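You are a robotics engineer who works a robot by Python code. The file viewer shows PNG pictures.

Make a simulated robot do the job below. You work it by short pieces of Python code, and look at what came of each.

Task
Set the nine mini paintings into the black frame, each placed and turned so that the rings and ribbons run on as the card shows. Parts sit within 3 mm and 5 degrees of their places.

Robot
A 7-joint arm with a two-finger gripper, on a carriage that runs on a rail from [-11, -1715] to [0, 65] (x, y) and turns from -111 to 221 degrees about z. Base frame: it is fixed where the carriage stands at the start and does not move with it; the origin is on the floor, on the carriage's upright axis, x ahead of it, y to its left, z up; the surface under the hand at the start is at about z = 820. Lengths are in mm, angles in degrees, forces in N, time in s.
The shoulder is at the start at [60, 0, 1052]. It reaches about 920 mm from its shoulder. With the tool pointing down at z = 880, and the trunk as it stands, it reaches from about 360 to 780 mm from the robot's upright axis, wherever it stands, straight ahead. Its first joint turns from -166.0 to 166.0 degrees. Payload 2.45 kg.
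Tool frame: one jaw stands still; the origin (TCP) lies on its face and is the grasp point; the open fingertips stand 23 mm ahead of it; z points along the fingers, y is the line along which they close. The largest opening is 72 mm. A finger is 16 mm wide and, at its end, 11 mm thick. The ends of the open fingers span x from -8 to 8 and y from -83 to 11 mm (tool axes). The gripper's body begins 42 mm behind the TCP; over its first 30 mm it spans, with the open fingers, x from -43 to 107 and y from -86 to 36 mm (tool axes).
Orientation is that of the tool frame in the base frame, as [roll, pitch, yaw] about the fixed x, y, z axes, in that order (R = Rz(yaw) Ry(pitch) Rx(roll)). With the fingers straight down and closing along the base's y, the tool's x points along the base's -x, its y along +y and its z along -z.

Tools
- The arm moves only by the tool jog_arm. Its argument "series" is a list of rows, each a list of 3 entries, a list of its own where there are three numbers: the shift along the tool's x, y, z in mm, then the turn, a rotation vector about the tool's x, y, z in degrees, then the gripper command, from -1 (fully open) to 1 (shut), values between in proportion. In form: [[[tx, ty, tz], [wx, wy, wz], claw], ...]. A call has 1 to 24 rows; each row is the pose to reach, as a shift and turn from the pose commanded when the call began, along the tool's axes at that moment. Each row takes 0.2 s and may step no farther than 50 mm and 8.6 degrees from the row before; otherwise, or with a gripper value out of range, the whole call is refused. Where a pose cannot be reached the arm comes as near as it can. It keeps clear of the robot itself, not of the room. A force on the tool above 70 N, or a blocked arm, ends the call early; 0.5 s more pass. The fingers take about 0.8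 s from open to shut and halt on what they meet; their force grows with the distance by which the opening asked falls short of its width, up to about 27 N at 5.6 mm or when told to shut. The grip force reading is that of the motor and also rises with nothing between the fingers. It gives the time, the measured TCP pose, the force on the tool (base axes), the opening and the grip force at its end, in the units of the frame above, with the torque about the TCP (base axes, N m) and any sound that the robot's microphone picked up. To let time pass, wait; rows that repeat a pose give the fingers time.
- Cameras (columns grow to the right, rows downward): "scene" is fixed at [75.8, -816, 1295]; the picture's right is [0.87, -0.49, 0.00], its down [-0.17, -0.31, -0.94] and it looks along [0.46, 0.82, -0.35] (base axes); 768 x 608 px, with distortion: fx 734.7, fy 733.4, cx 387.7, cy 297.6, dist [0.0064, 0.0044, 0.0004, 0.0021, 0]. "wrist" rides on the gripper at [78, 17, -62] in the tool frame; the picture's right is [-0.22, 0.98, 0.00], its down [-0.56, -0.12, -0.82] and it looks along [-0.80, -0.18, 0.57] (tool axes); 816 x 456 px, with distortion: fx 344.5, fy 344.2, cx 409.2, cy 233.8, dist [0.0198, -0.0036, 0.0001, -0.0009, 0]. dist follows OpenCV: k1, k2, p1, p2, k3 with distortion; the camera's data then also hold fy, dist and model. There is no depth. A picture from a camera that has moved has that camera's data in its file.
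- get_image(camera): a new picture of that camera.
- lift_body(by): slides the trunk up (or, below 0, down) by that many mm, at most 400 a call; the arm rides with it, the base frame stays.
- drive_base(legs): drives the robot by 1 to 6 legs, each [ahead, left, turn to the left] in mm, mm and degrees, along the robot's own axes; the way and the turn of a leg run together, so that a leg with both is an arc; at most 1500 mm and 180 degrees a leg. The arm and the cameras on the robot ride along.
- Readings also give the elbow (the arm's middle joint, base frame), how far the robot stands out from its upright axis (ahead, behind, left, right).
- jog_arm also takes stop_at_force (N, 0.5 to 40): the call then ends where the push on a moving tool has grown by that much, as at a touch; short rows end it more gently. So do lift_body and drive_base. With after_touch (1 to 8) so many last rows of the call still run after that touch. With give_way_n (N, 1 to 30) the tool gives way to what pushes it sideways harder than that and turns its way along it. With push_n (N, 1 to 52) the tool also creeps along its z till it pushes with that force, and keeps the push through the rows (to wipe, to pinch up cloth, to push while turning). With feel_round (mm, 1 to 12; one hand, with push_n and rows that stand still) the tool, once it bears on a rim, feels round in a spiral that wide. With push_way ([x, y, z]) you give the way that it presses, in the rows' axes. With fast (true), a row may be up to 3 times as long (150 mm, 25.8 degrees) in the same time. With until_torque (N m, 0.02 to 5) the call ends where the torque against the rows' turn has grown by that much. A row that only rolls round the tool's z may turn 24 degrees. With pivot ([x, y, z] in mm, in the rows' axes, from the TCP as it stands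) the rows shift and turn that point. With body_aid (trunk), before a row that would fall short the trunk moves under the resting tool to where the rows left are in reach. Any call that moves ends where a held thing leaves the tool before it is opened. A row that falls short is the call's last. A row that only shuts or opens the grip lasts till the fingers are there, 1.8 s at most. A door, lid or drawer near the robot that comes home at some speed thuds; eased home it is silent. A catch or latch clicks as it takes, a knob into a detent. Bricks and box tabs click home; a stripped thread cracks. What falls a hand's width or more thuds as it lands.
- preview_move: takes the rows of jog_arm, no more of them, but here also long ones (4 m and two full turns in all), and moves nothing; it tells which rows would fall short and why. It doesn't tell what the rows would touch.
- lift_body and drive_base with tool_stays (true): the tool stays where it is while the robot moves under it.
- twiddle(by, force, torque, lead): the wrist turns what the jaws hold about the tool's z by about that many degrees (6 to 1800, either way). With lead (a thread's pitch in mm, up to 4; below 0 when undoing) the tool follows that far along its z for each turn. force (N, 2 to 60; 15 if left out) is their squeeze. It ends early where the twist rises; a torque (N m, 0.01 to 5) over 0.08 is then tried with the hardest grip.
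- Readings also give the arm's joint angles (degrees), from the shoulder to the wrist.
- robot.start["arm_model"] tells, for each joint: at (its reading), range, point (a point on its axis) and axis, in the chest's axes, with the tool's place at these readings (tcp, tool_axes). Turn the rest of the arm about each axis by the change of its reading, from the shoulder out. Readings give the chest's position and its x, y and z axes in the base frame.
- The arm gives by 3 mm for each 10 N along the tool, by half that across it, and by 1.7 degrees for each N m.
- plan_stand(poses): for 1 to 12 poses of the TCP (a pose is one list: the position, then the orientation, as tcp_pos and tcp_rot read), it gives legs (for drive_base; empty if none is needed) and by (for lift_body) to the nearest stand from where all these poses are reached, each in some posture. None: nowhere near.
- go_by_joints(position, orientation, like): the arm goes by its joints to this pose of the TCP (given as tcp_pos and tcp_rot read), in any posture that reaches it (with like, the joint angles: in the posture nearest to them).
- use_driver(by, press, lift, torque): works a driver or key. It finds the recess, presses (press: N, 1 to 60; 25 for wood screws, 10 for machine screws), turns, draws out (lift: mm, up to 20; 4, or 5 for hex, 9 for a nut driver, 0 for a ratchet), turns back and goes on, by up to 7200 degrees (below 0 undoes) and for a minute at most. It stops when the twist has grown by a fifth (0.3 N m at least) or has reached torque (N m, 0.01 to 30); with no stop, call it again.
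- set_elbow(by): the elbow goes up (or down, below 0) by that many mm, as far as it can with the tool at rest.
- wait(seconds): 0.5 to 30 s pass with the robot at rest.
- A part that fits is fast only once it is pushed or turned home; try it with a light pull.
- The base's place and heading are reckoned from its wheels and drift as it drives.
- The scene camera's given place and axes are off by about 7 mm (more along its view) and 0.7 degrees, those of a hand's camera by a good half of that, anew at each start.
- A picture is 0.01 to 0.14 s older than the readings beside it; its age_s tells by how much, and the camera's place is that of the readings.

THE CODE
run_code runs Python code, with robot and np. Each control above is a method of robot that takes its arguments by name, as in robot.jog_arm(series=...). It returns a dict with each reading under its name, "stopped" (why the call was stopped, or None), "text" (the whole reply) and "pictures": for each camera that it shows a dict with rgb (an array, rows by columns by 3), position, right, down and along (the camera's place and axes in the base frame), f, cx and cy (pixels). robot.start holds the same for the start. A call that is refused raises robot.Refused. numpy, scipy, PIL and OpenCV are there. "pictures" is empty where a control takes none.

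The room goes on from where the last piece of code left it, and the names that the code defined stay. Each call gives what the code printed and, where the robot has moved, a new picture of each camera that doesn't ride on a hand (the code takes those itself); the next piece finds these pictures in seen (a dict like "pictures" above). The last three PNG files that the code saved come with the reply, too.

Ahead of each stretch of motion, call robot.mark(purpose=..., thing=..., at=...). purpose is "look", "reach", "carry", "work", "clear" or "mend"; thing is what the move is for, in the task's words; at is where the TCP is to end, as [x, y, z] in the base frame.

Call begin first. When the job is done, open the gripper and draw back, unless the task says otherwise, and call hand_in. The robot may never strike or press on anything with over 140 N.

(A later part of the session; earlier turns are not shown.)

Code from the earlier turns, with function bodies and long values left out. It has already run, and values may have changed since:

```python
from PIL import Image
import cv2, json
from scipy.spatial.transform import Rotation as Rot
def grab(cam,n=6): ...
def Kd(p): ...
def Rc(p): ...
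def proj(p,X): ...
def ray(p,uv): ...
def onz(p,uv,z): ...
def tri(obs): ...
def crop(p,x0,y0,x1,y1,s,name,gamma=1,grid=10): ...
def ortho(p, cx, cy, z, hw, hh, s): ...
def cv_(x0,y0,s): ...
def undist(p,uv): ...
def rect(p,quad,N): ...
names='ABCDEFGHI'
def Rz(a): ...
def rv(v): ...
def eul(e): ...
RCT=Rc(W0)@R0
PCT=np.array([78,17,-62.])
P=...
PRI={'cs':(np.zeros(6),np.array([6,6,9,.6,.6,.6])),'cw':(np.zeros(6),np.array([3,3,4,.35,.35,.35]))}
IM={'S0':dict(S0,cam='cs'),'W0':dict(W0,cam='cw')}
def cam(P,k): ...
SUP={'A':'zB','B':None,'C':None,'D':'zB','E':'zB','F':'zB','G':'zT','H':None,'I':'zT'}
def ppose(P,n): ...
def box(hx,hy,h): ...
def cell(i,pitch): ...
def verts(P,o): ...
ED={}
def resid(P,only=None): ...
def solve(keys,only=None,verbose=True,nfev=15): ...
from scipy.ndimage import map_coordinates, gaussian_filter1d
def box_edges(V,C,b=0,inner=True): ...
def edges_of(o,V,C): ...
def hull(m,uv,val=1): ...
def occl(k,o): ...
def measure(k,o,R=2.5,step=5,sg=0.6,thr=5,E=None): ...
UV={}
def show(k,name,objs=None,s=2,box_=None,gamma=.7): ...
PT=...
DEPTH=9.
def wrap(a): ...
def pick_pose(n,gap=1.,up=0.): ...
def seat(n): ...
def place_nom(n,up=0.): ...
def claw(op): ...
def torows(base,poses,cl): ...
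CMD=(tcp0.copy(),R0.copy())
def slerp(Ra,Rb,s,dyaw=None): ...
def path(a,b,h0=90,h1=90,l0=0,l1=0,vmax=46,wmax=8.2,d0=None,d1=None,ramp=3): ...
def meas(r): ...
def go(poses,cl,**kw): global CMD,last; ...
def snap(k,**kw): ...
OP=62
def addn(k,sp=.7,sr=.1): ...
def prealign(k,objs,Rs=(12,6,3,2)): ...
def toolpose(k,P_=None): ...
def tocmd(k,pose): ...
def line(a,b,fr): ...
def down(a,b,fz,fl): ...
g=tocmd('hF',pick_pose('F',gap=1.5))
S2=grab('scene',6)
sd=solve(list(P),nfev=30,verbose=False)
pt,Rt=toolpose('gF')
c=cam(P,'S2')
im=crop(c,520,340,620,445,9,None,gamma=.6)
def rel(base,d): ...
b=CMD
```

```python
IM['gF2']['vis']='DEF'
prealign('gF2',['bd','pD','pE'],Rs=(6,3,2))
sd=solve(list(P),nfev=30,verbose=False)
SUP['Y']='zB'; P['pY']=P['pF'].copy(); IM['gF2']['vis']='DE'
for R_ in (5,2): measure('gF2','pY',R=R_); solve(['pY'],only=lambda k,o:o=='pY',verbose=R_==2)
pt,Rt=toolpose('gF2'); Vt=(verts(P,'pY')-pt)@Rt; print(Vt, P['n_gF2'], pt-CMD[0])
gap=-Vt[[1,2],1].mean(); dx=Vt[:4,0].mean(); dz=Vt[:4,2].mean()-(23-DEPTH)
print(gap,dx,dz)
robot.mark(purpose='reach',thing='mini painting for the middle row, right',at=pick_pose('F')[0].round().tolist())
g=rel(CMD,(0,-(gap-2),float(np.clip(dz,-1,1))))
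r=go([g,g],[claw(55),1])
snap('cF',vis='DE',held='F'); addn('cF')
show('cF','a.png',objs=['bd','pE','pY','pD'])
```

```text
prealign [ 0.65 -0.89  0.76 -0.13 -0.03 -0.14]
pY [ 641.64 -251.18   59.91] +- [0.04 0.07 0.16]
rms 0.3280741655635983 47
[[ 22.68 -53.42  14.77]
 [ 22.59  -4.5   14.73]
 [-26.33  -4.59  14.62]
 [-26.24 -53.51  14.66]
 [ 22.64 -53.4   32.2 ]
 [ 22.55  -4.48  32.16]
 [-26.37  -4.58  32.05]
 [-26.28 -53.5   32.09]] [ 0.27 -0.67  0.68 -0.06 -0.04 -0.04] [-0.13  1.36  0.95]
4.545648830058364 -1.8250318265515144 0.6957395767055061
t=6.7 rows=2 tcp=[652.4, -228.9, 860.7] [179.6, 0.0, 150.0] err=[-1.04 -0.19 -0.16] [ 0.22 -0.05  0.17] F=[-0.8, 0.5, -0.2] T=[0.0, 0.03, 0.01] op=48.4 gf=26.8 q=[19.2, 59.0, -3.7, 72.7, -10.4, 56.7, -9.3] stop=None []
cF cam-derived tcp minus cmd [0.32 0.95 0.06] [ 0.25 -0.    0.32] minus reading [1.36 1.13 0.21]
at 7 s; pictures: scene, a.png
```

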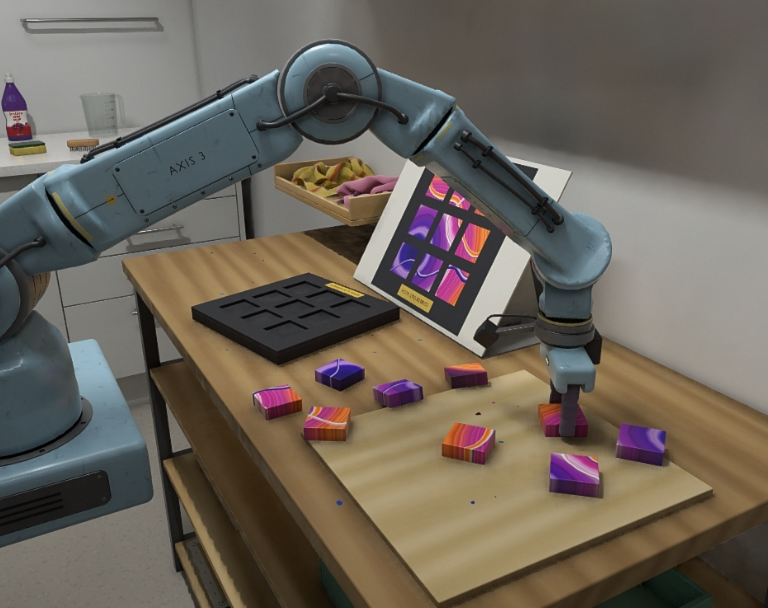

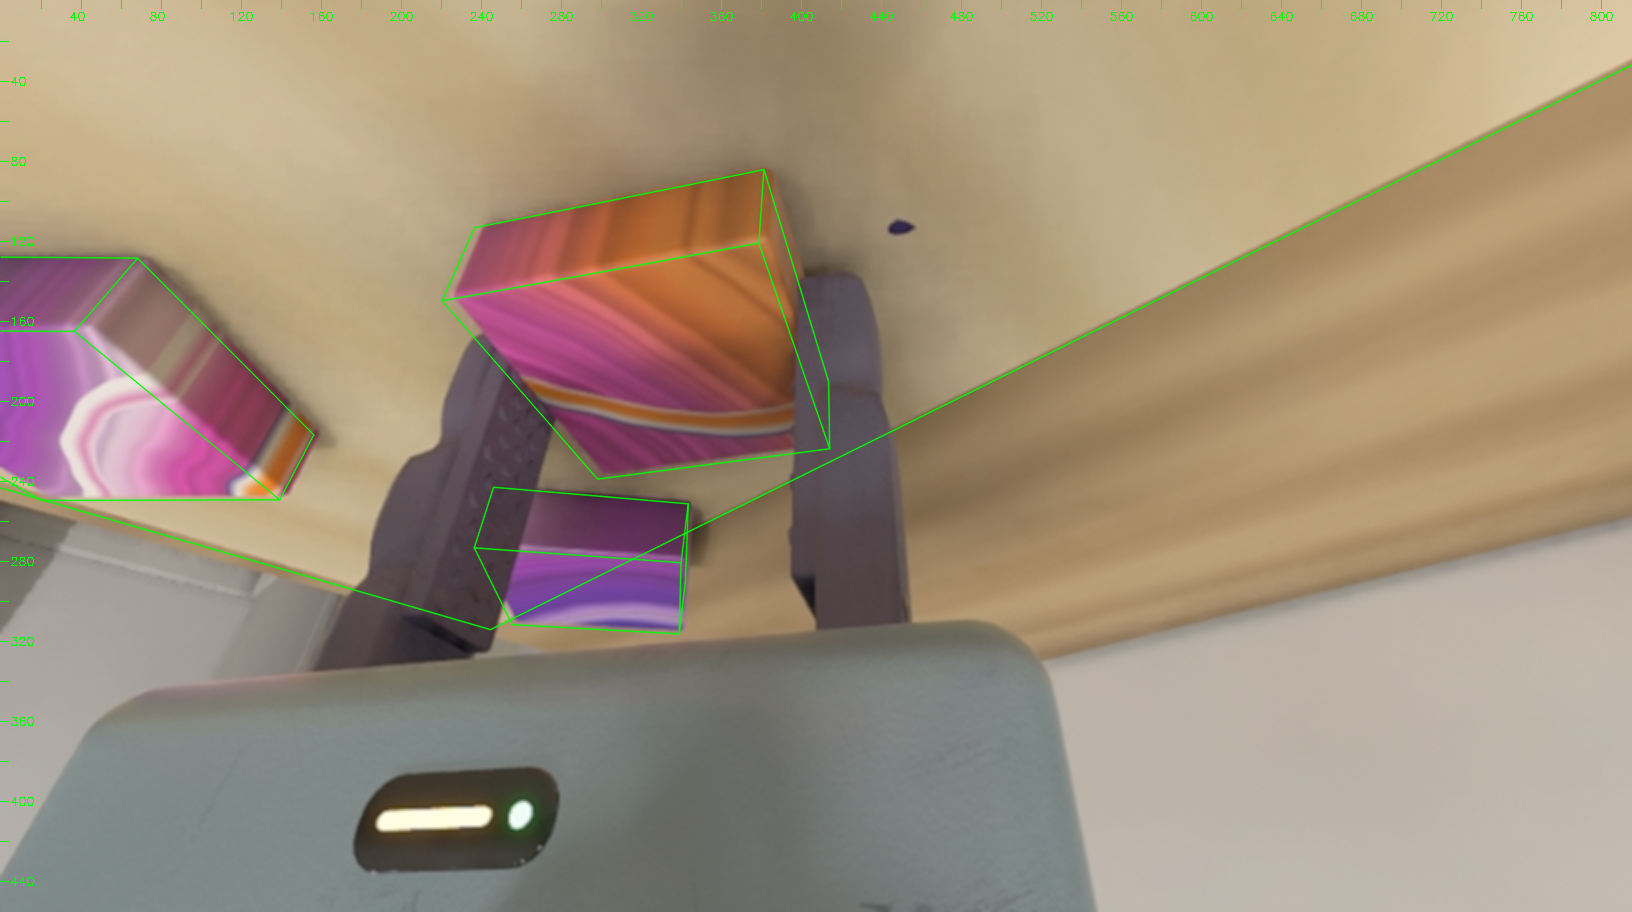

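```python
IM['cF']['mask']=[[(225,150),(238,110),(385,82),(415,150),(415,225),(302,240)]]
prealign('cF',['bd','pD','pE'],Rs=(6,3,2)); IM['cF']['mask']=[]
sd=solve(list(P),nfev=30,verbose=False)
SUP['Z']='zB'; P['pZ']=P['pY'].copy(); IM['cF']['held']='Z'
for R_ in (5,2): measure('cF','pZ',R=R_); solve(['pZ'],only=lambda k,o:o=='pZ',verbose=R_==2)
def inhand(k,n):
    pt,Rt=toolpose(k); c,R=ppose(P,n); return Rt.T@(c-pt),Rt.T@R
pt,Rt=toolpose('cF'); print((verts(P,'pZ')-pt)@Rt, pt-CMD[0])
def place_pose(n,ih,up=0.):
    c,R=seat(n); Rt=R@ih[1].T; return c+[0,0,up]-Rt@ih[0],Rt
IH=inhand('cF','Z')
robot.mark(purpose='carry',thing='mini painting for the middle row, right',at=place_pose('F',IH)[0].round().tolist())
r=go(path(CMD,tocmd('cF',place_pose('F',IH,up=24)),h0=90,h1=60,l0=8,l1=4),1)
snap('vF',vis='',held='F'); addn('vF')
show('vF','a.png',objs=['fr','cd'],gamma=.55)
```

```text
prealign [-0.74 -0.07  1.53  0.05  0.   -0.04]
pZ [ 642.27 -250.84   59.89] +- [0.04 0.07 0.16]
rms 0.2895867517465195 42
[[ 22.67 -49.91  14.22]
 [ 22.5   -0.89  14.57]
 [-26.52  -1.06  14.53]
 [-26.35 -50.07  14.18]
 [ 22.65 -50.03  31.66]
 [ 22.48  -1.02  32.01]
 [-26.53  -1.18  31.97]
 [-26.37 -50.2   31.62]] [-0.17  0.82  1.05]
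t=10.5 rows=17 tcp=[480.5, 334.6, 895.0] [179.7, 0.3, -166.4] err=[ 0.59  1.1  -0.48] [ 0.16 -0.2  -0.14] F=[-0.5, -0.4, 0.1] T=[0.0, 0.01, 0.03] op=48.4 gf=27.1 q=[-35.9, 44.8, 3.8, 98.8, -15.1, 42.0, 17.5] stop=None []
vF cam-derived tcp minus cmd [ 2.51  2.2  -1.15] [ 0.23 -0.27  0.02] minus reading [ 1.92  1.1  -0.68]
at 10 s; pictures: scene, a.png
```

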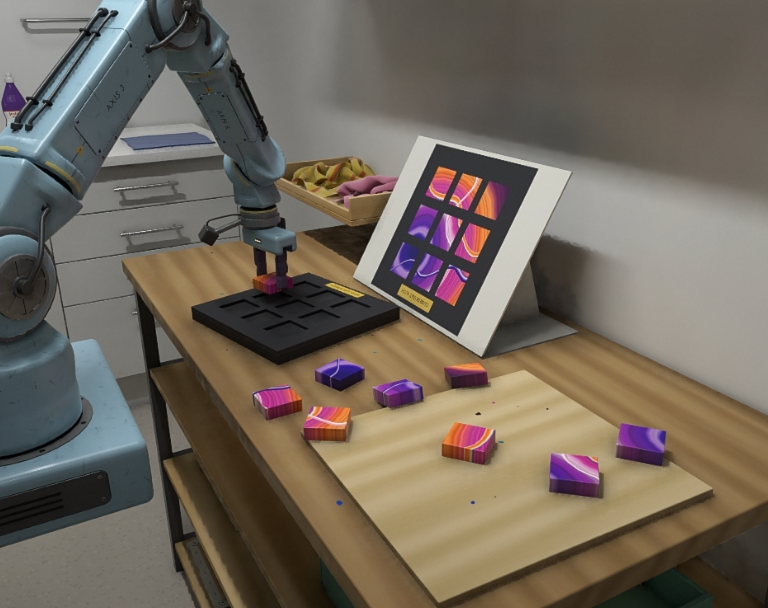

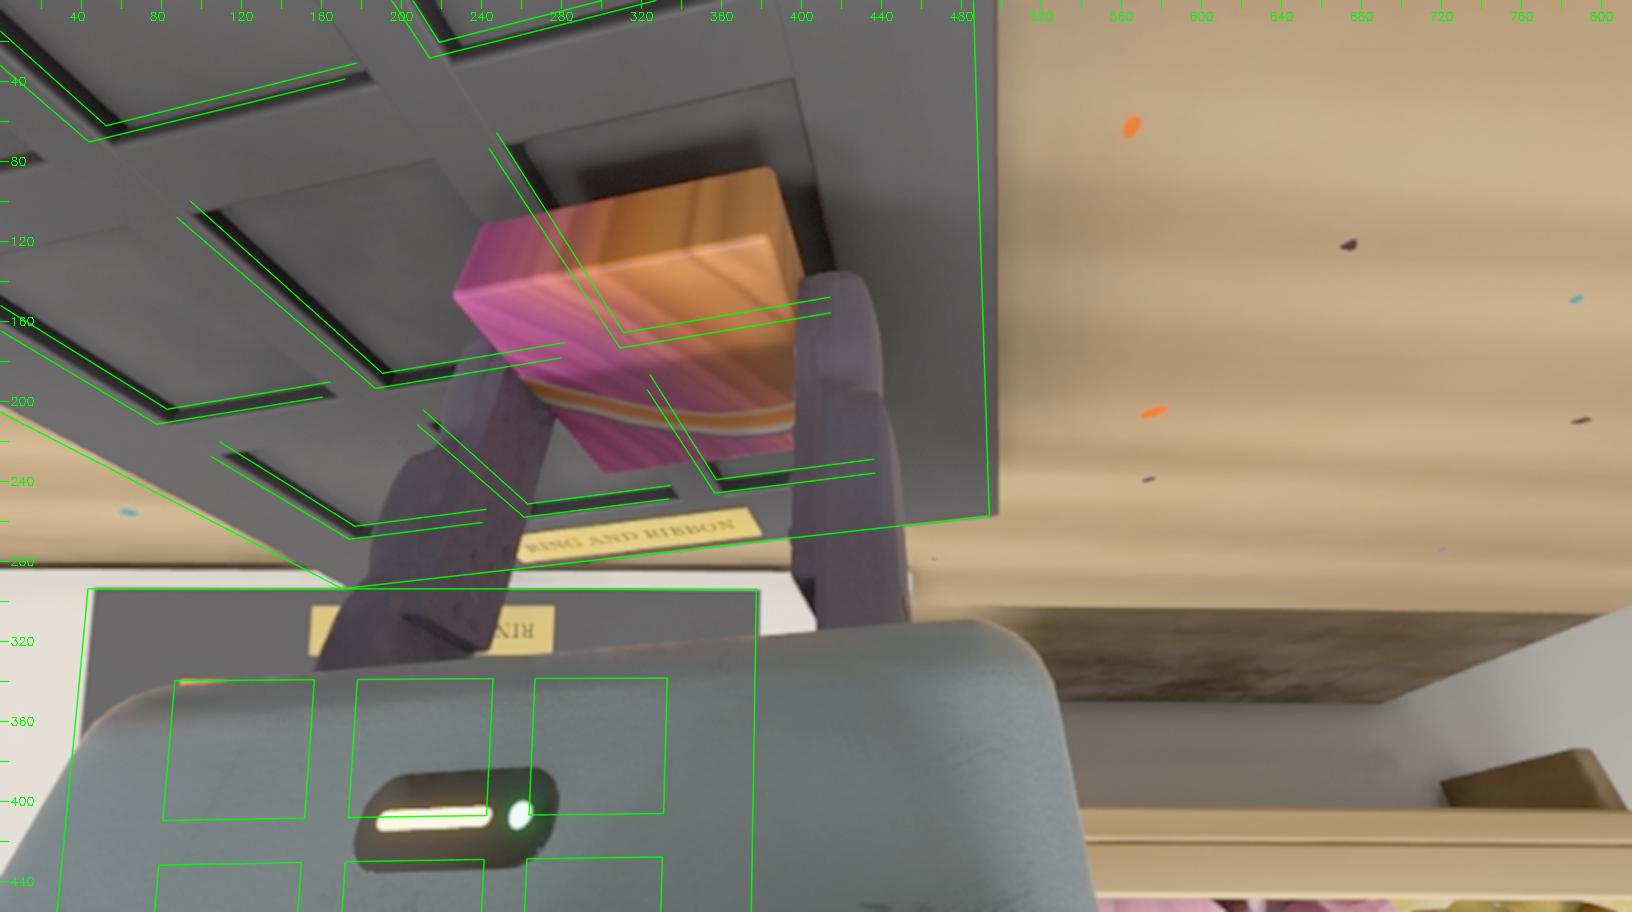

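```python
def measure(k,o,R=2.5,step=5,sg=0.6,thr=5,E=None):
    c=cam(P,k); V=verts(P,o); im=c['rgb'].astype(np.float32); H,W=im.shape[:2]; m=occl(k,o); out=[]
    E=list(E or edges_of(o,V,c['position']))+(c.get('xe',[]) if o=='fr' else [])
    for a,b in E:
        tt=np.linspace(0,1,400); X=V[a]+tt[:,None]*(V[b]-V[a]); Xc=(X-c['position'])@Rc(c).T
        ok=(Xc[:,2]>20)&(np.abs(Xc[:,0])<1.4*Xc[:,2])&(np.abs(Xc[:,1])<.8*Xc[:,2])
        pock=o=='fr' and a>=8
        if pock: ok&=(tt>.2)&(tt<.8)
        if ok.sum()<5: continue
        X=X[ok]; uv=proj(c,X); L=np.r_[0,np.cumsum(np.linalg.norm(np.diff(uv,axis=0),axis=1))]
        if L[-1]<7: continue
        for s in np.linspace(3.5,L[-1]-3.5,int(np.clip(L[-1]/step,1,30 if (o in('fr','bd') and not pock) else 14))):
            j=min(np.searchsorted(L,s),len(uv)-2); q=uv[j]; t=uv[j+1]-uv[j]; t/=np.linalg.norm(t); n=np.array([-t[1],t[0]])
            if not(3<q[0]<W-4 and 3<q[1]<H-4) or m[int(q[1]),int(q[0])]: continue
            d=np.arange(-R-1,R+1.01,.25); pts=q+d[:,None,None]*n+np.linspace(-1.5,1.5,4)[None,:,None]*t
            pr=np.stack([map_coordinates(im[...,ch],[pts[...,1],pts[...,0]],order=1,mode='nearest').mean(1) for ch in range(3)],1)
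            G=gaussian_filter1d(pr,2.4,axis=0,order=1,mode='nearest')*4
            if pock:
                b0=a//8*8; lo=a-b0>=4; cen=V[b0+4*lo:b0+4*lo+4].mean(0)
                inn=np.sign((proj(c,X[j]+(cen-X[j])*.02)-q)@n)
                g=G.sum(1)/1.732*inn*(1 if lo else -1); th=1.5
            else: g=np.linalg.norm(G,axis=1); th=thr
            pk=[i for i in range(4,len(d)-4) if g[i]>=g[i-1] and g[i]>g[i+1] and g[i]>th]
            if not pk: continue
            i=max(pk,key=lambda i:g[i]*np.exp(-(d[i]/R)**2))
            dd=d[i]+.25*.5*(g[i-1]-g[i+1])/(g[i-1]-2*g[i]+g[i+1])
            out.append((a,b,q+dd*n))
    if len(out)<3: ED.pop((k,o),None); return 0
    ED[(k,o)]=(np.array([x[0] for x in out]),np.array([x[1] for x in out]),undist(c,[x[2] for x in out]),sg); UV[(k,o)]=np.array([x[2] for x in out]); return len(out)
IM['vF']['xe']=[(8+8*5,8+8*5+1),(8+8*5+1,8+8*5+2),(8+8*4,8+8*4+1),(8+8*2+1,8+8*2+2)]
prealign('vF',['fr','cd'],Rs=(14,7,3))
measure('S0','fr',R=1.5)
for it in range(2):
    sd=solve(list(P),nfev=30,verbose=False); measure('vF','fr',R=2.5); measure('vF','cd',R=2)
sd=solve(list(P),nfev=30,verbose=False)
for k in ('cw','cs','sz','zT','zB','fr','frd','n_vF'): print(k,P[k],sd[k])
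show('vF','a.png',gamma=.55,box_=(0,0,520,310),s=3)
a=crop(IM['cF'],210,60,450,250,3,None,grid=0); b=crop(IM['vF'],210,60,450,250,3,None,grid=0)
Image.fromarray(np.hstack([a,b,(a//2+b//2)])).save('b.png')
```

```text
prealign [-1.19 -4.32 -0.34  0.07 -0.18  0.3 ]
cw [ 1.68  1.56 -4.91 -0.42  0.21 -0.18] [0.74 0.64 1.04 0.06 0.11 0.08]
cs [  4.88  -2.34 -10.42  -0.57   0.15   0.75] [1.66 1.09 1.62 0.05 0.11 0.05]
sz [49.19 17.46] [0.12 0.07]
zT [821.49] [1.02]
zB [828.91] [0.98]
fr [503.43 248.84 103.58 844.39] [1.03 0.9  0.12 1.  ]
frd [249.33 124.11 125.27  65.74  52.46   5.53] [0.54 0.55 0.36 0.15 0.13 0.06]
n_vF [ 0.05 -0.53  0.51  0.05  0.06  0.01] [0.63 0.62 0.45 0.06 0.06 0.08]
at 10 s; pictures: a.png
```

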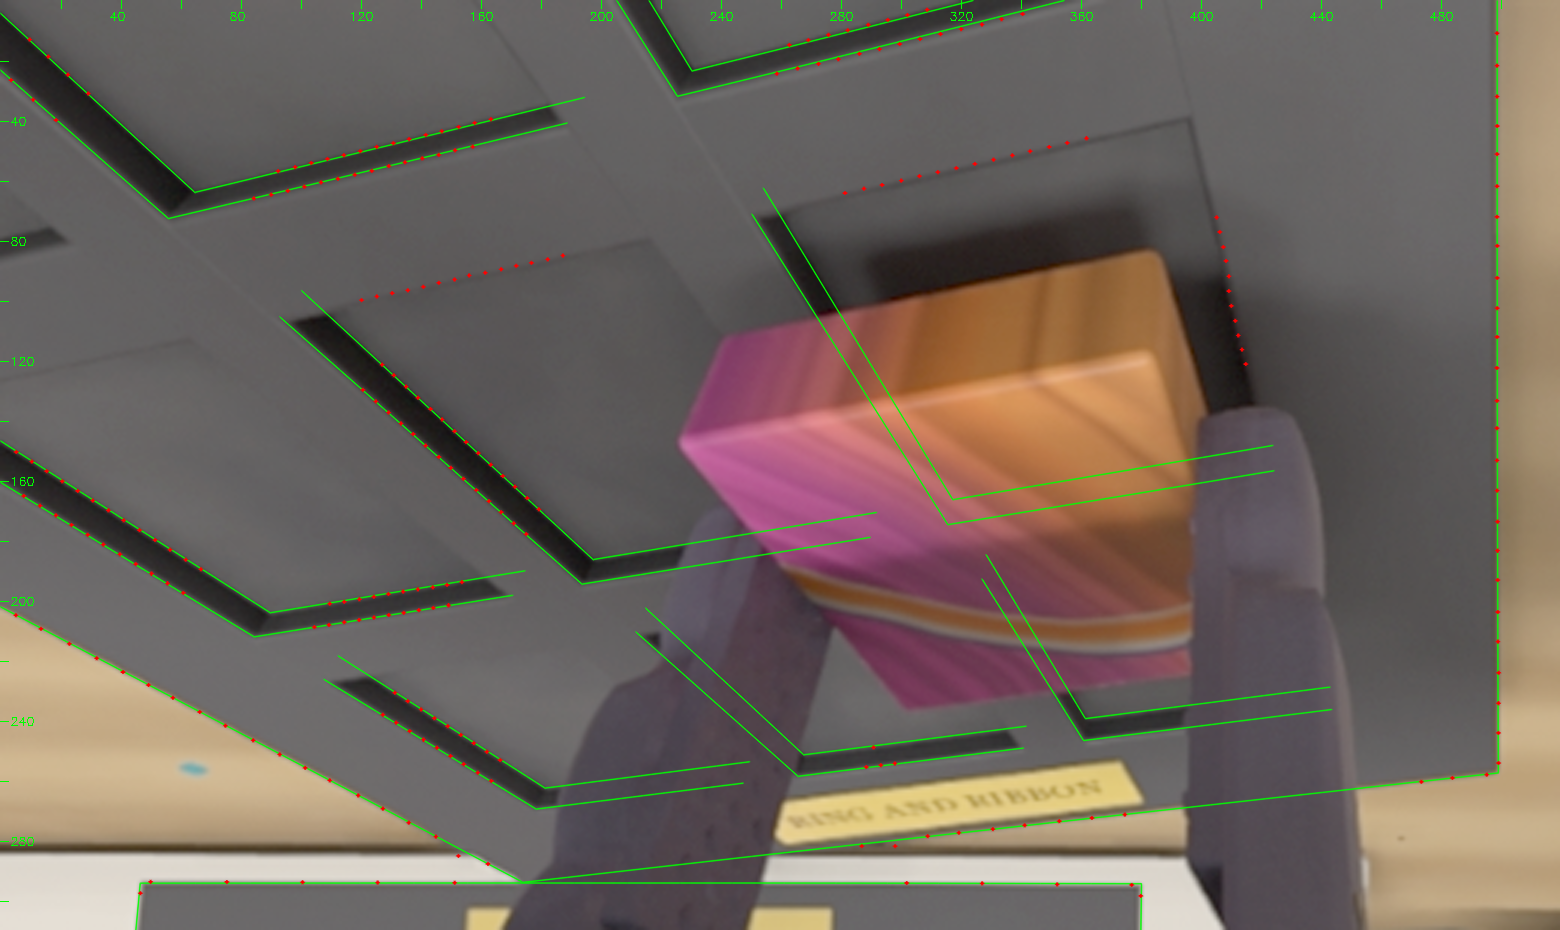

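```python
def fit_held(k,ih,Rs=(5,2),sz=.3):
    n='h'+k; pt,Rt=toolpose(k); c=pt+Rt@ih[0]; R=Rt@ih[1]
    yaw=np.degrees(np.arctan2(R[1,0],R[0,0])); w=np.degrees(Rot.from_matrix(R@Rz(yaw).T).as_rotvec())
    SUP[n]=None; P['p'+n]=np.array([c[0],c[1],yaw+w[2],c[2],w[0],w[1]]); PRI['p'+n]=(P['p'+n].copy(),np.array([3,3,1.,sz,1.,1.]))
    h=IM[k].get('held'); v=IM[k].get('vis'); IM[k]['held']=n; IM[k]['vis']=''
    for R_ in Rs: measure(k,'p'+n,R=R_,sg=max(.6,R_/3)); solve(['p'+n],only=lambda kk,o:o=='p'+n,verbose=False)
    IM[k]['held']=h; IM[k]['vis']=v
    res=resid(P,lambda kk,o:o=='p'+n)*.6
    print('held change',P['p'+n]-PRI['p'+n][0],'rms px',np.sqrt(np.mean(res**2)).round(2),len(res)); out=inhand(k,n)
    ED.pop((k,'p'+n)); PRI.pop('p'+n); P.pop('p'+n); return out
IH=fit_held('vF',inhand('cF','Z')); print(IH)
def offs(k,n,ih):
    pt,Rt=toolpose(k); c,R=seat(n); d=R.T@(pt+Rt@ih[0]-c); w=np.degrees(Rot.from_matrix(R.T@Rt@ih[1]).as_rotvec()); print('held vs seat',d,w); return d,w
offs('vF','F',IH)
g=tocmd('vF',place_pose('F',IH,up=9))
r=go(down(CMD,g,[.4,.8,1],[.7,1,1]),1)
snap('uF',vis='',held='F'); addn('uF'); IM['uF']['xe']=[(8+8*4,8+8*4+1)]
prealign('uF',['fr','cd'],Rs=(8,3,2))
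sd=solve(list(P),nfev=30,verbose=False)
IH=fit_held('uF',inhand('cF','Z')); offs('uF','F',IH)
show('uF','a.png',gamma=.55,box_=(0,0,520,310),s=3)
```

```text
held change [-0.36  0.09  0.03  0.37  0.17  0.42] rms px 0.28 40
(array([ -1.73, -25.59,  14.72]), array([[-0.  ,  1.  , -0.01],
       [ 1.  ,  0.  ,  0.  ],
       [ 0.  , -0.01, -1.  ]]))
held vs seat [-2.3  -1.75 23.54] [-0.   -0.27 -0.04]
t=11.3 rows=3 tcp=[480.1, 336.5, 880.6] [-179.9, 0.0, -166.5] err=[ 2.46  1.11 -0.22] [-0.04  0.06 -0.28] F=[0.2, -0.2, -1.5] T=[-0.01, 0.03, -0.03] op=48.4 gf=26.3 q=[-36.4, 46.3, 3.5, 98.7, -15.0, 40.8, 18.3] stop=None []
uF cam-derived tcp minus cmd [2.97 2.59 1.18] [ 0.02  0.08 -0.03] minus reading [0.51 1.48 1.4 ]
prealign [ 0.06 -1.2  -1.03  0.09  0.04 -0.01]
held change [-0.43  0.1  -0.18  0.45 -0.19 -0.19] rms px 0.17 40
held vs seat [-0.32 -0.19  9.97] [-0.15  0.59 -0.29]
at 11 s; pictures: scene, a.png
```

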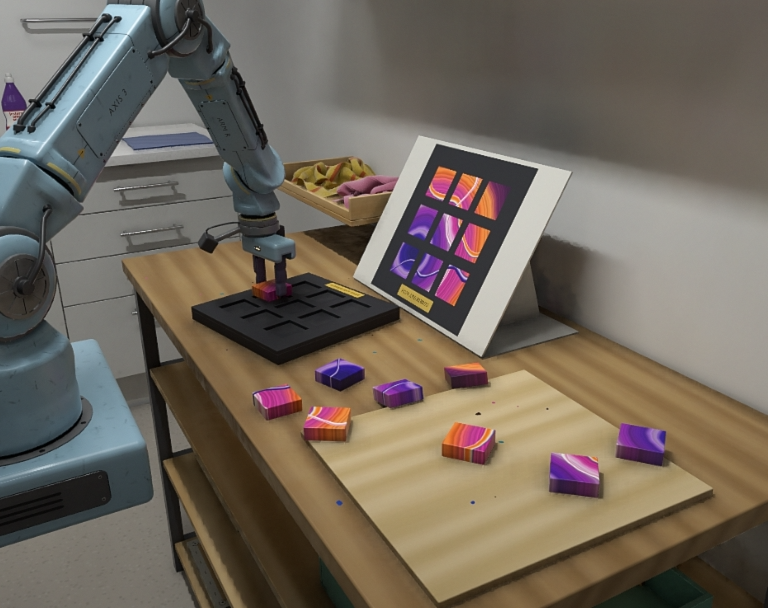

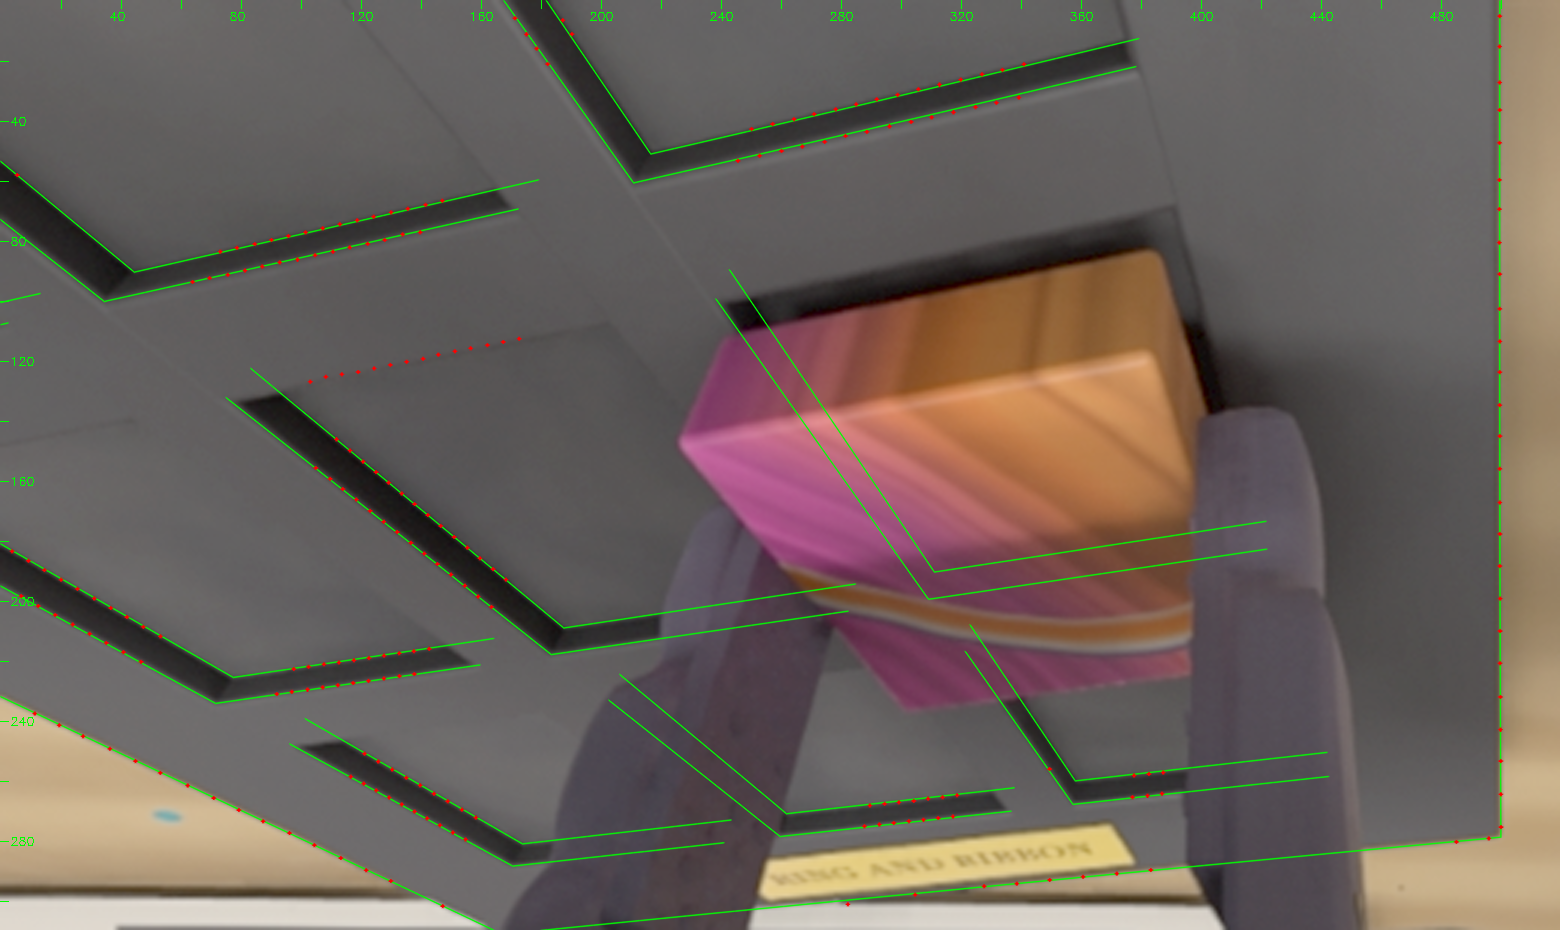

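```python
g=tocmd('uF',place_pose('F',IH,up=-1.2)); g=(g[0],CMD[1])
d,w=offs('uF','F',IH); g=(CMD[0]+seat('F')[1]@(np.array([0,0,-1.2])-d),CMD[1])
r=go(down(CMD,g,[.3,.6,.85,1],[1,1,1,1]),1,stop_at_force=7)
snap('sF',vis='',held='F'); addn('sF')
prealign('sF',['fr'],Rs=(8,3,2))
IH2=fit_held('sF',IH); offs('sF','F',IH2)
show('sF','a.png',gamma=.55,box_=(0,0,520,310),s=3)
```

```text
held vs seat [-0.32 -0.19  9.97] [-0.15  0.59 -0.29]
t=12.4 rows=4 tcp=[478.0, 337.6, 872.1] [180.0, 0.0, -166.4] err=[0.62 1.95 2.45] [ 0.06  0.09 -0.18] F=[-0.1, -0.4, 4.8] T=[-0.06, 0.08, 0.03] op=48.4 gf=26.1 q=[-36.5, 47.2, 3.4, 98.8, -14.7, 39.6, 18.7] stop=None []
sF cam-derived tcp minus cmd [1.07 2.61 4.31] [0.1  0.04 0.05] minus reading [0.45 0.66 1.86]
prealign [ 1.09 -0.89 -1.58  0.08  0.06 -0.03]
held change [-0.01 -0.03  0.06  0.01  0.02 -0.05] rms px 0.13 26
held vs seat [-0.    0.9   1.05] [-0.23  0.49 -0.18]
at 12 s; pictures: scene, a.png
```

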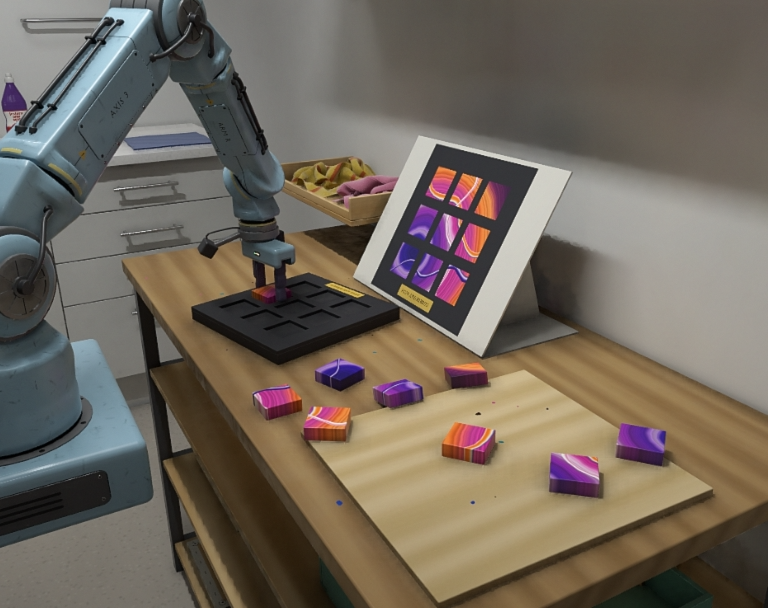

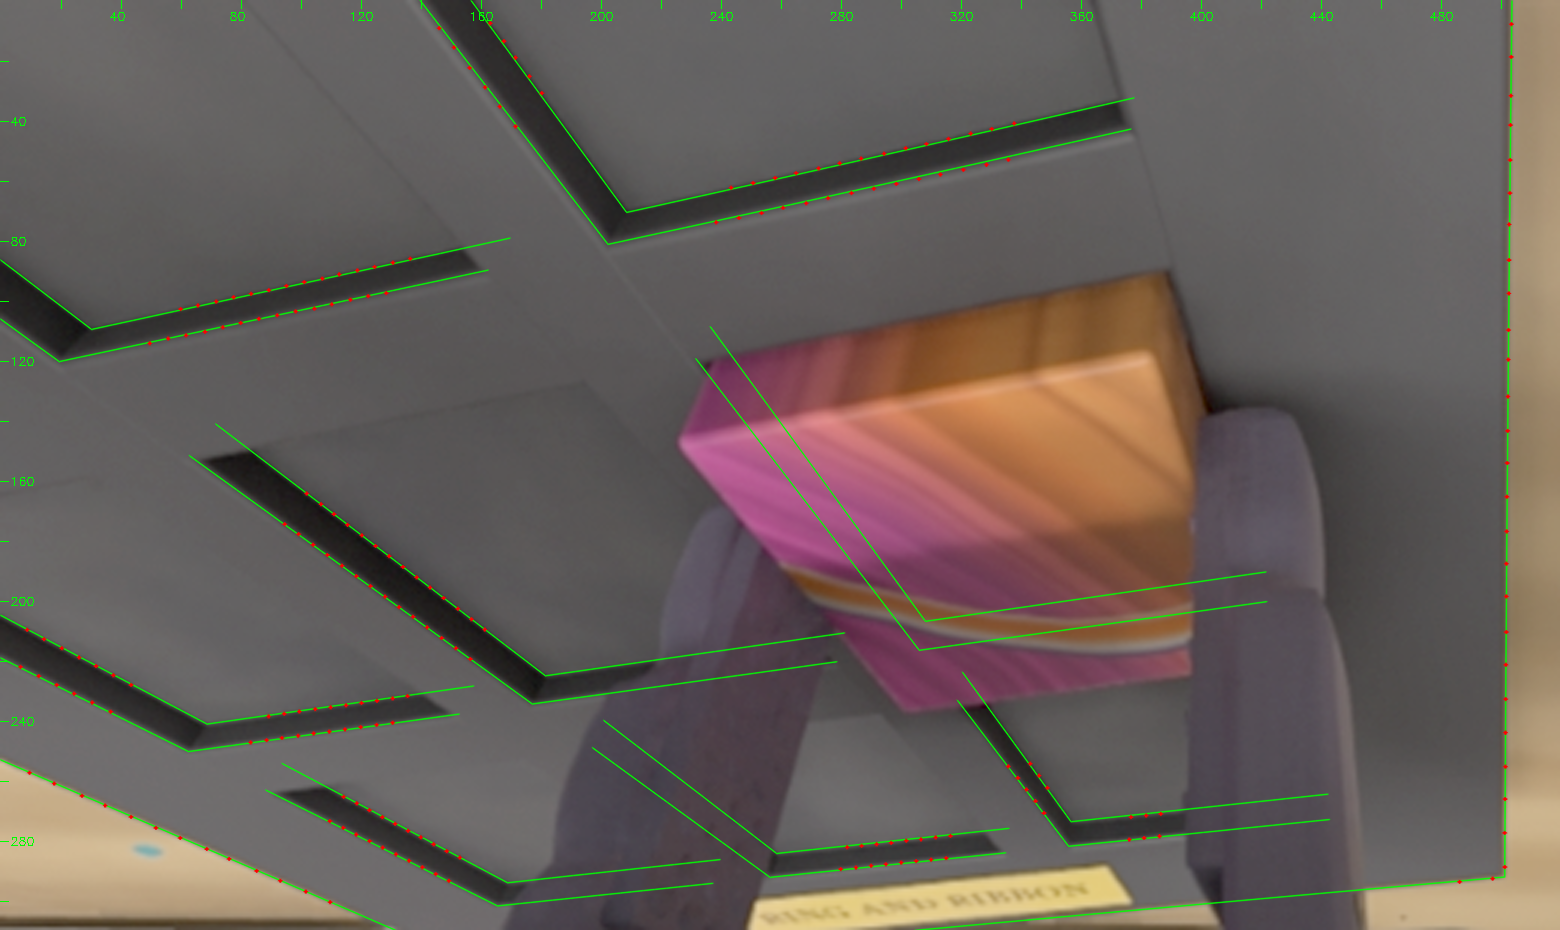

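```python
LBL={n:'mini painting for the '+['top','middle','bottom'][i//3]+' row, '+['left','middle','right'][i%3] for i,n in enumerate(names)}
OFF=np.array([1.,1.,.5])
LOOSE=set(names); PLACED=[]
def release(n):
    b=CMD; robot.mark(purpose='clear',thing=LBL[n],at=(rel(b,(0,2.5,-24))[0]+OFF).round().tolist())
    r=go([b]+[rel(b,d) for d in [(0,2.5,-2.5),(0,2.5,-11),(0,2.5,-24)]],claw(OP))
    LOOSE.discard(n); PLACED.append(n); c,R=seat(n); SUP[n.lower()]='fr'; P['p'+n.lower()]=np.array([c[0],c[1],P['fr'][2]])
    return r
def vis(ex=''): return [n for n in sorted(LOOSE) if n not in ex]+[n.lower() for n in PLACED]
def reach(n,up=36):
    p,R=pick_pose(n,gap=4,up=up)
    robot.mark(purpose='reach',thing=LBL[n],at=pick_pose(n)[0].round().tolist())
    r=go(path(CMD,(p-OFF,R),h0=45,h1=60),claw(OP))
    snap('h'+n,vis=vis(),filled=list(PLACED)); addn('h'+n)
release('F'); reach('C')
show('hC','a.png',objs=['pC','fr','bd','cd','pf','pH','pG'],gamma=.6)
```

```text
t=14.3 rows=4 tcp=[478.1, 337.9, 892.4] [-179.9, 0.0, -166.5] err=[ 1.35 -0.21 -1.25] [-0.04  0.06 -0.28] F=[0.5, 0.3, -0.1] T=[0.0, 0.01, 0.0] op=61.9 gf=0.0 q=[-36.7, 45.0, 3.5, 98.5, -15.3, 42.5, 17.9] stop=None []
t=17.2 rows=13 tcp=[585.5, -69.4, 890.2] [-176.3, -10.9, -112.7] err=[-1.4  -1.26  0.47] [0.22 0.05 0.  ] F=[0.2, -0.3, 0.1] T=[0.01, 0.0, -0.01] op=61.9 gf=0.1 q=[8.8, 45.2, 7.6, 100.4, -39.3, 44.4, -60.1] stop=None []
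hC cam-derived tcp minus cmd [-1.86 -0.48  1.23] [0.41 0.16 0.09] minus reading [-0.47  0.79  0.76]
at 17 s; pictures: scene, a.png
```

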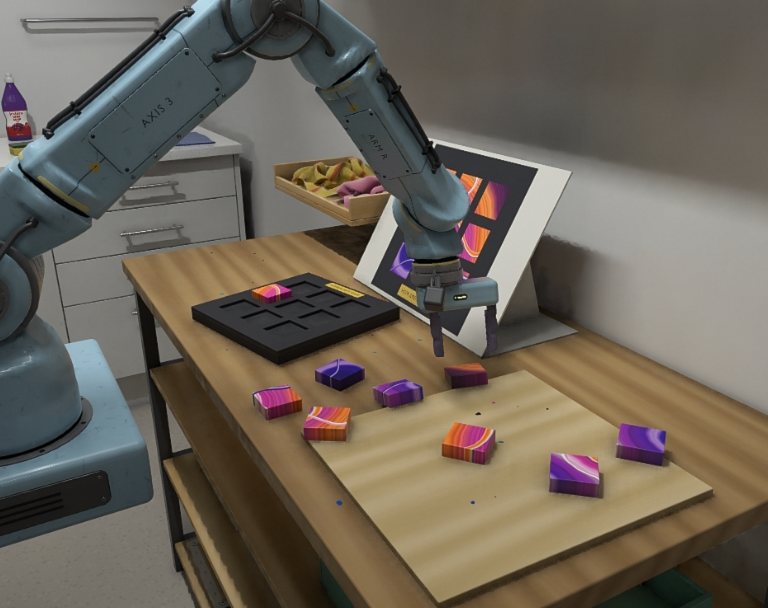

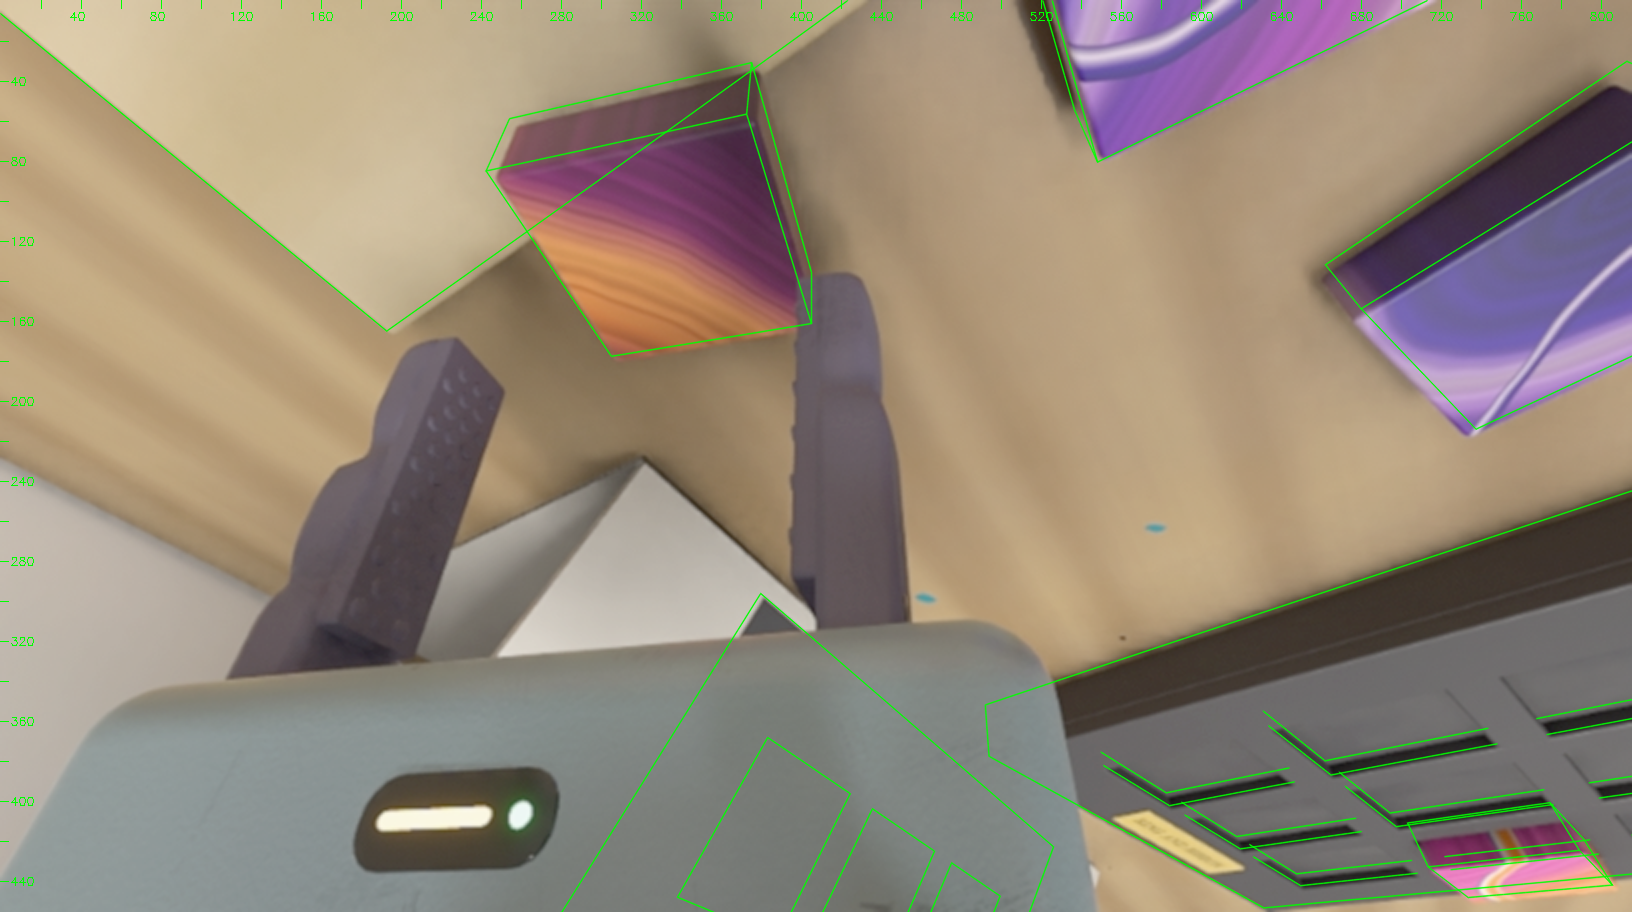

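```python
def keys_all():
    used={o for k,o in ED}|{q[1] for q in PT}; ims={k for k,o in ED}
    return [k for k in P if (k[0]=='p' and k in used) or (k[:2]=='n_' and k[2:] in ims) or (k[0]!='p' and k[:2]!='n_')]
def localize(k,n,extra=('bd','fr')):
    prealign(k,list(extra)+['p'+n],Rs=(10,5,3))
    oth=['p'+m for m in LOOSE if m!=n]
    for o in oth+['p'+n]:
        for R_ in (8,4):
            if measure(k,o,R=R_,sg=R_/3): solve([o],only=lambda kk,oo:oo==o,verbose=False)
    for it in range(2):
        for o in list(extra)+oth+['p'+n]: measure(k,o,R=3 if it==0 else 2)
        sd=solve(keys_all(),nfev=12,verbose=False)
    for q in ('cw','sz','zT','zB','fr','frd','p'+n,'n_'+k): print(q,P[q],sd[q])
    pt,Rt=toolpose(k); print('true-cmd',pt-CMD[0]); print('in tool',inhand(k,n)[0])
localize('hC','C')
print(P['pH'],P['pG']); print(verts(P,'pC'),verts(P,'pH'),verts(P,'bd')[:4])
show('hC','a.png',gamma=.6)
```

```text
prealign [-0.77 -0.52  1.39 -0.36  0.09 -0.19]
cw [ 1.57  1.25 -5.7  -0.36  0.26 -0.2 ] [0.48 0.6  0.74 0.04 0.07 0.05]
sz [49.09 17.37] [0.09 0.06]
zT [821.8] [0.86]
zB [829.66] [0.85]
fr [502.26 249.62 103.61 845.  ] [0.61 0.57 0.08 0.85]
frd [249.24 123.19 125.1   65.74  52.42   5.49] [0.37 0.45 0.24 0.1  0.09 0.04]
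pC [612.44 -87.4  157.5  844.17 -12.4    0.02] [0.52 0.49 0.22 0.86 0.43 0.46]
n_hC [ 0.01 -0.21  0.26 -0.13  0.03  0.01] [0.58 0.58 0.3  0.05 0.06 0.05]
true-cmd [-1.9  -0.84  1.35]
in tool [ -2.51 -29.43  49.21]
[ 507.96  -81.72 -183.74  843.17  -13.1    -0.18] [ 470.99   12.59 -160.36]
[[ 625.73 -118.73  851.05]
 [ 580.38 -100.37  847.03]
 [ 599.16  -56.08  837.29]
 [ 644.51  -74.43  841.3 ]
 [ 625.72 -122.46  834.09]
 [ 580.37 -104.1   830.07]
 [ 599.16  -59.81  820.33]
 [ 644.51  -78.16  824.34]] [[ 530.84 -107.12  849.16]
 [ 481.86 -104.02  848.28]
 [ 485.08  -56.31  837.18]
 [ 534.06  -59.41  838.06]
 [ 530.89 -111.06  832.24]
 [ 481.91 -107.96  831.36]
 [ 485.13  -60.25  820.27]
 [ 534.11  -63.35  821.15]] [[ 362.7   -97.05  829.66]
 [ 701.02 -106.33  829.66]
 [ 692.3  -424.3   829.66]
 [ 353.97 -415.03  829.66]]
at 17 s; pictures: a.png
```

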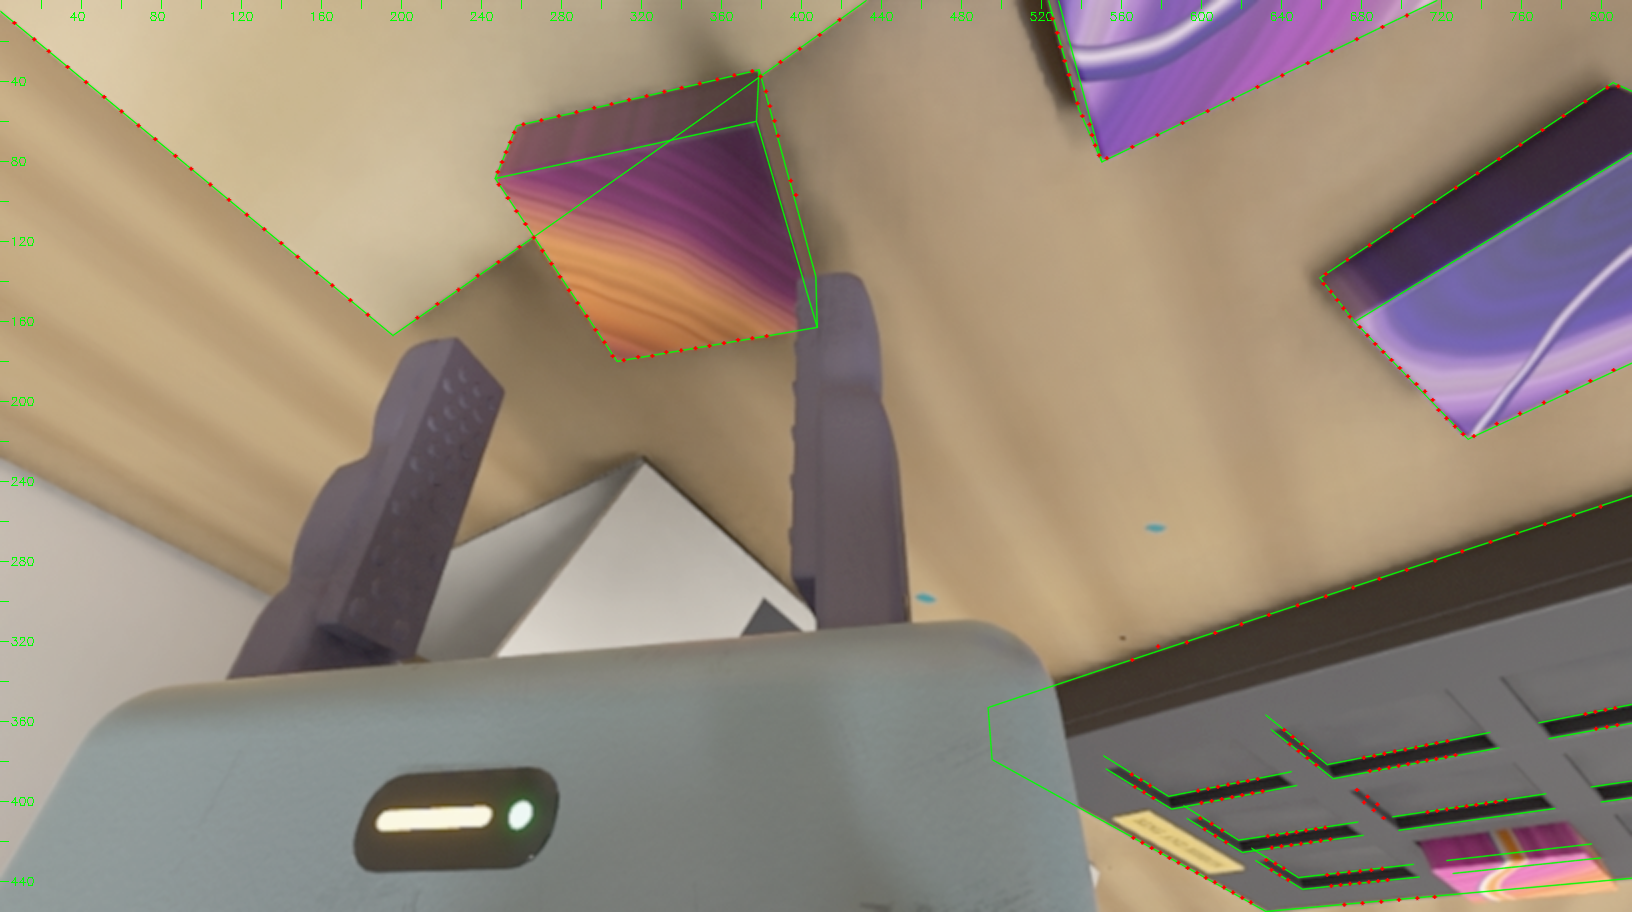

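```python
def grasp(n):
    k='h'+n; g=tocmd(k,pick_pose(n,gap=4))
    ps=down(CMD,g,[.22,.58,.88,1],[.55,.95,1,1]); ps[-1]=rel(ps[-1],(0,-1,0))
    r=go(ps,claw(OP))
    if np.linalg.norm(r['force'])>3.5: print('CONTACT'); snap('x'+n); addn('x'+n); show('x'+n,'a.png',objs=['p'+n]); return None
    g=rel(CMD,(0,-1,0)); r=go([g,g],[claw(55),1])
    snap('c'+n,vis=vis(n),held=n); addn('c'+n)
    p,Rt=pick_pose(n,gap=1); c,R=ppose(P,n); ih=(Rt.T@(c-p),Rt.T@R)
    ih=fit_held('c'+n,ih,Rs=(8,4,2),sz=.8); print('in hand',ih[0])
    crop(IM['c'+n],100,0,520,310,2,'b.png',gamma=.7)
    return ih
IH=grasp('C')
```

```text
t=18.4 rows=4 tcp=[588.5, -73.9, 853.5] [-174.9, -11.5, -113.1] err=[-0.4  -0.64 -0.74] [ 0.12 -0.07  0.05] F=[0.8, 1.1, 0.1] T=[0.04, 0.01, -0.01] op=61.9 gf=0.1 q=[7.1, 49.0, 5.0, 100.4, -40.6, 38.8, -55.1] stop=None []
t=19.5 rows=2 tcp=[589.7, -74.3, 852.9] [-174.9, -11.5, -113.1] err=[-0.12 -0.67 -1.43] [ 0.12 -0.07  0.05] F=[-0.7, -1.3, 0.8] T=[0.01, 0.02, 0.01] op=49.2 gf=26.8 q=[7.1, 49.1, 5.0, 100.2, -40.6, 39.0, -55.3] stop=None []
cC cam-derived tcp minus cmd [1.14 0.55 0.04] [ 0.12 -0.    0.13] minus reading [1.26 1.22 1.46]
held change [-0.62 -1.58 -0.16  0.17  0.12  0.47] rms px 0.35 38
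in hand [  1.69 -25.57  14.18]
at 20 s; pictures: scene, b.png
```

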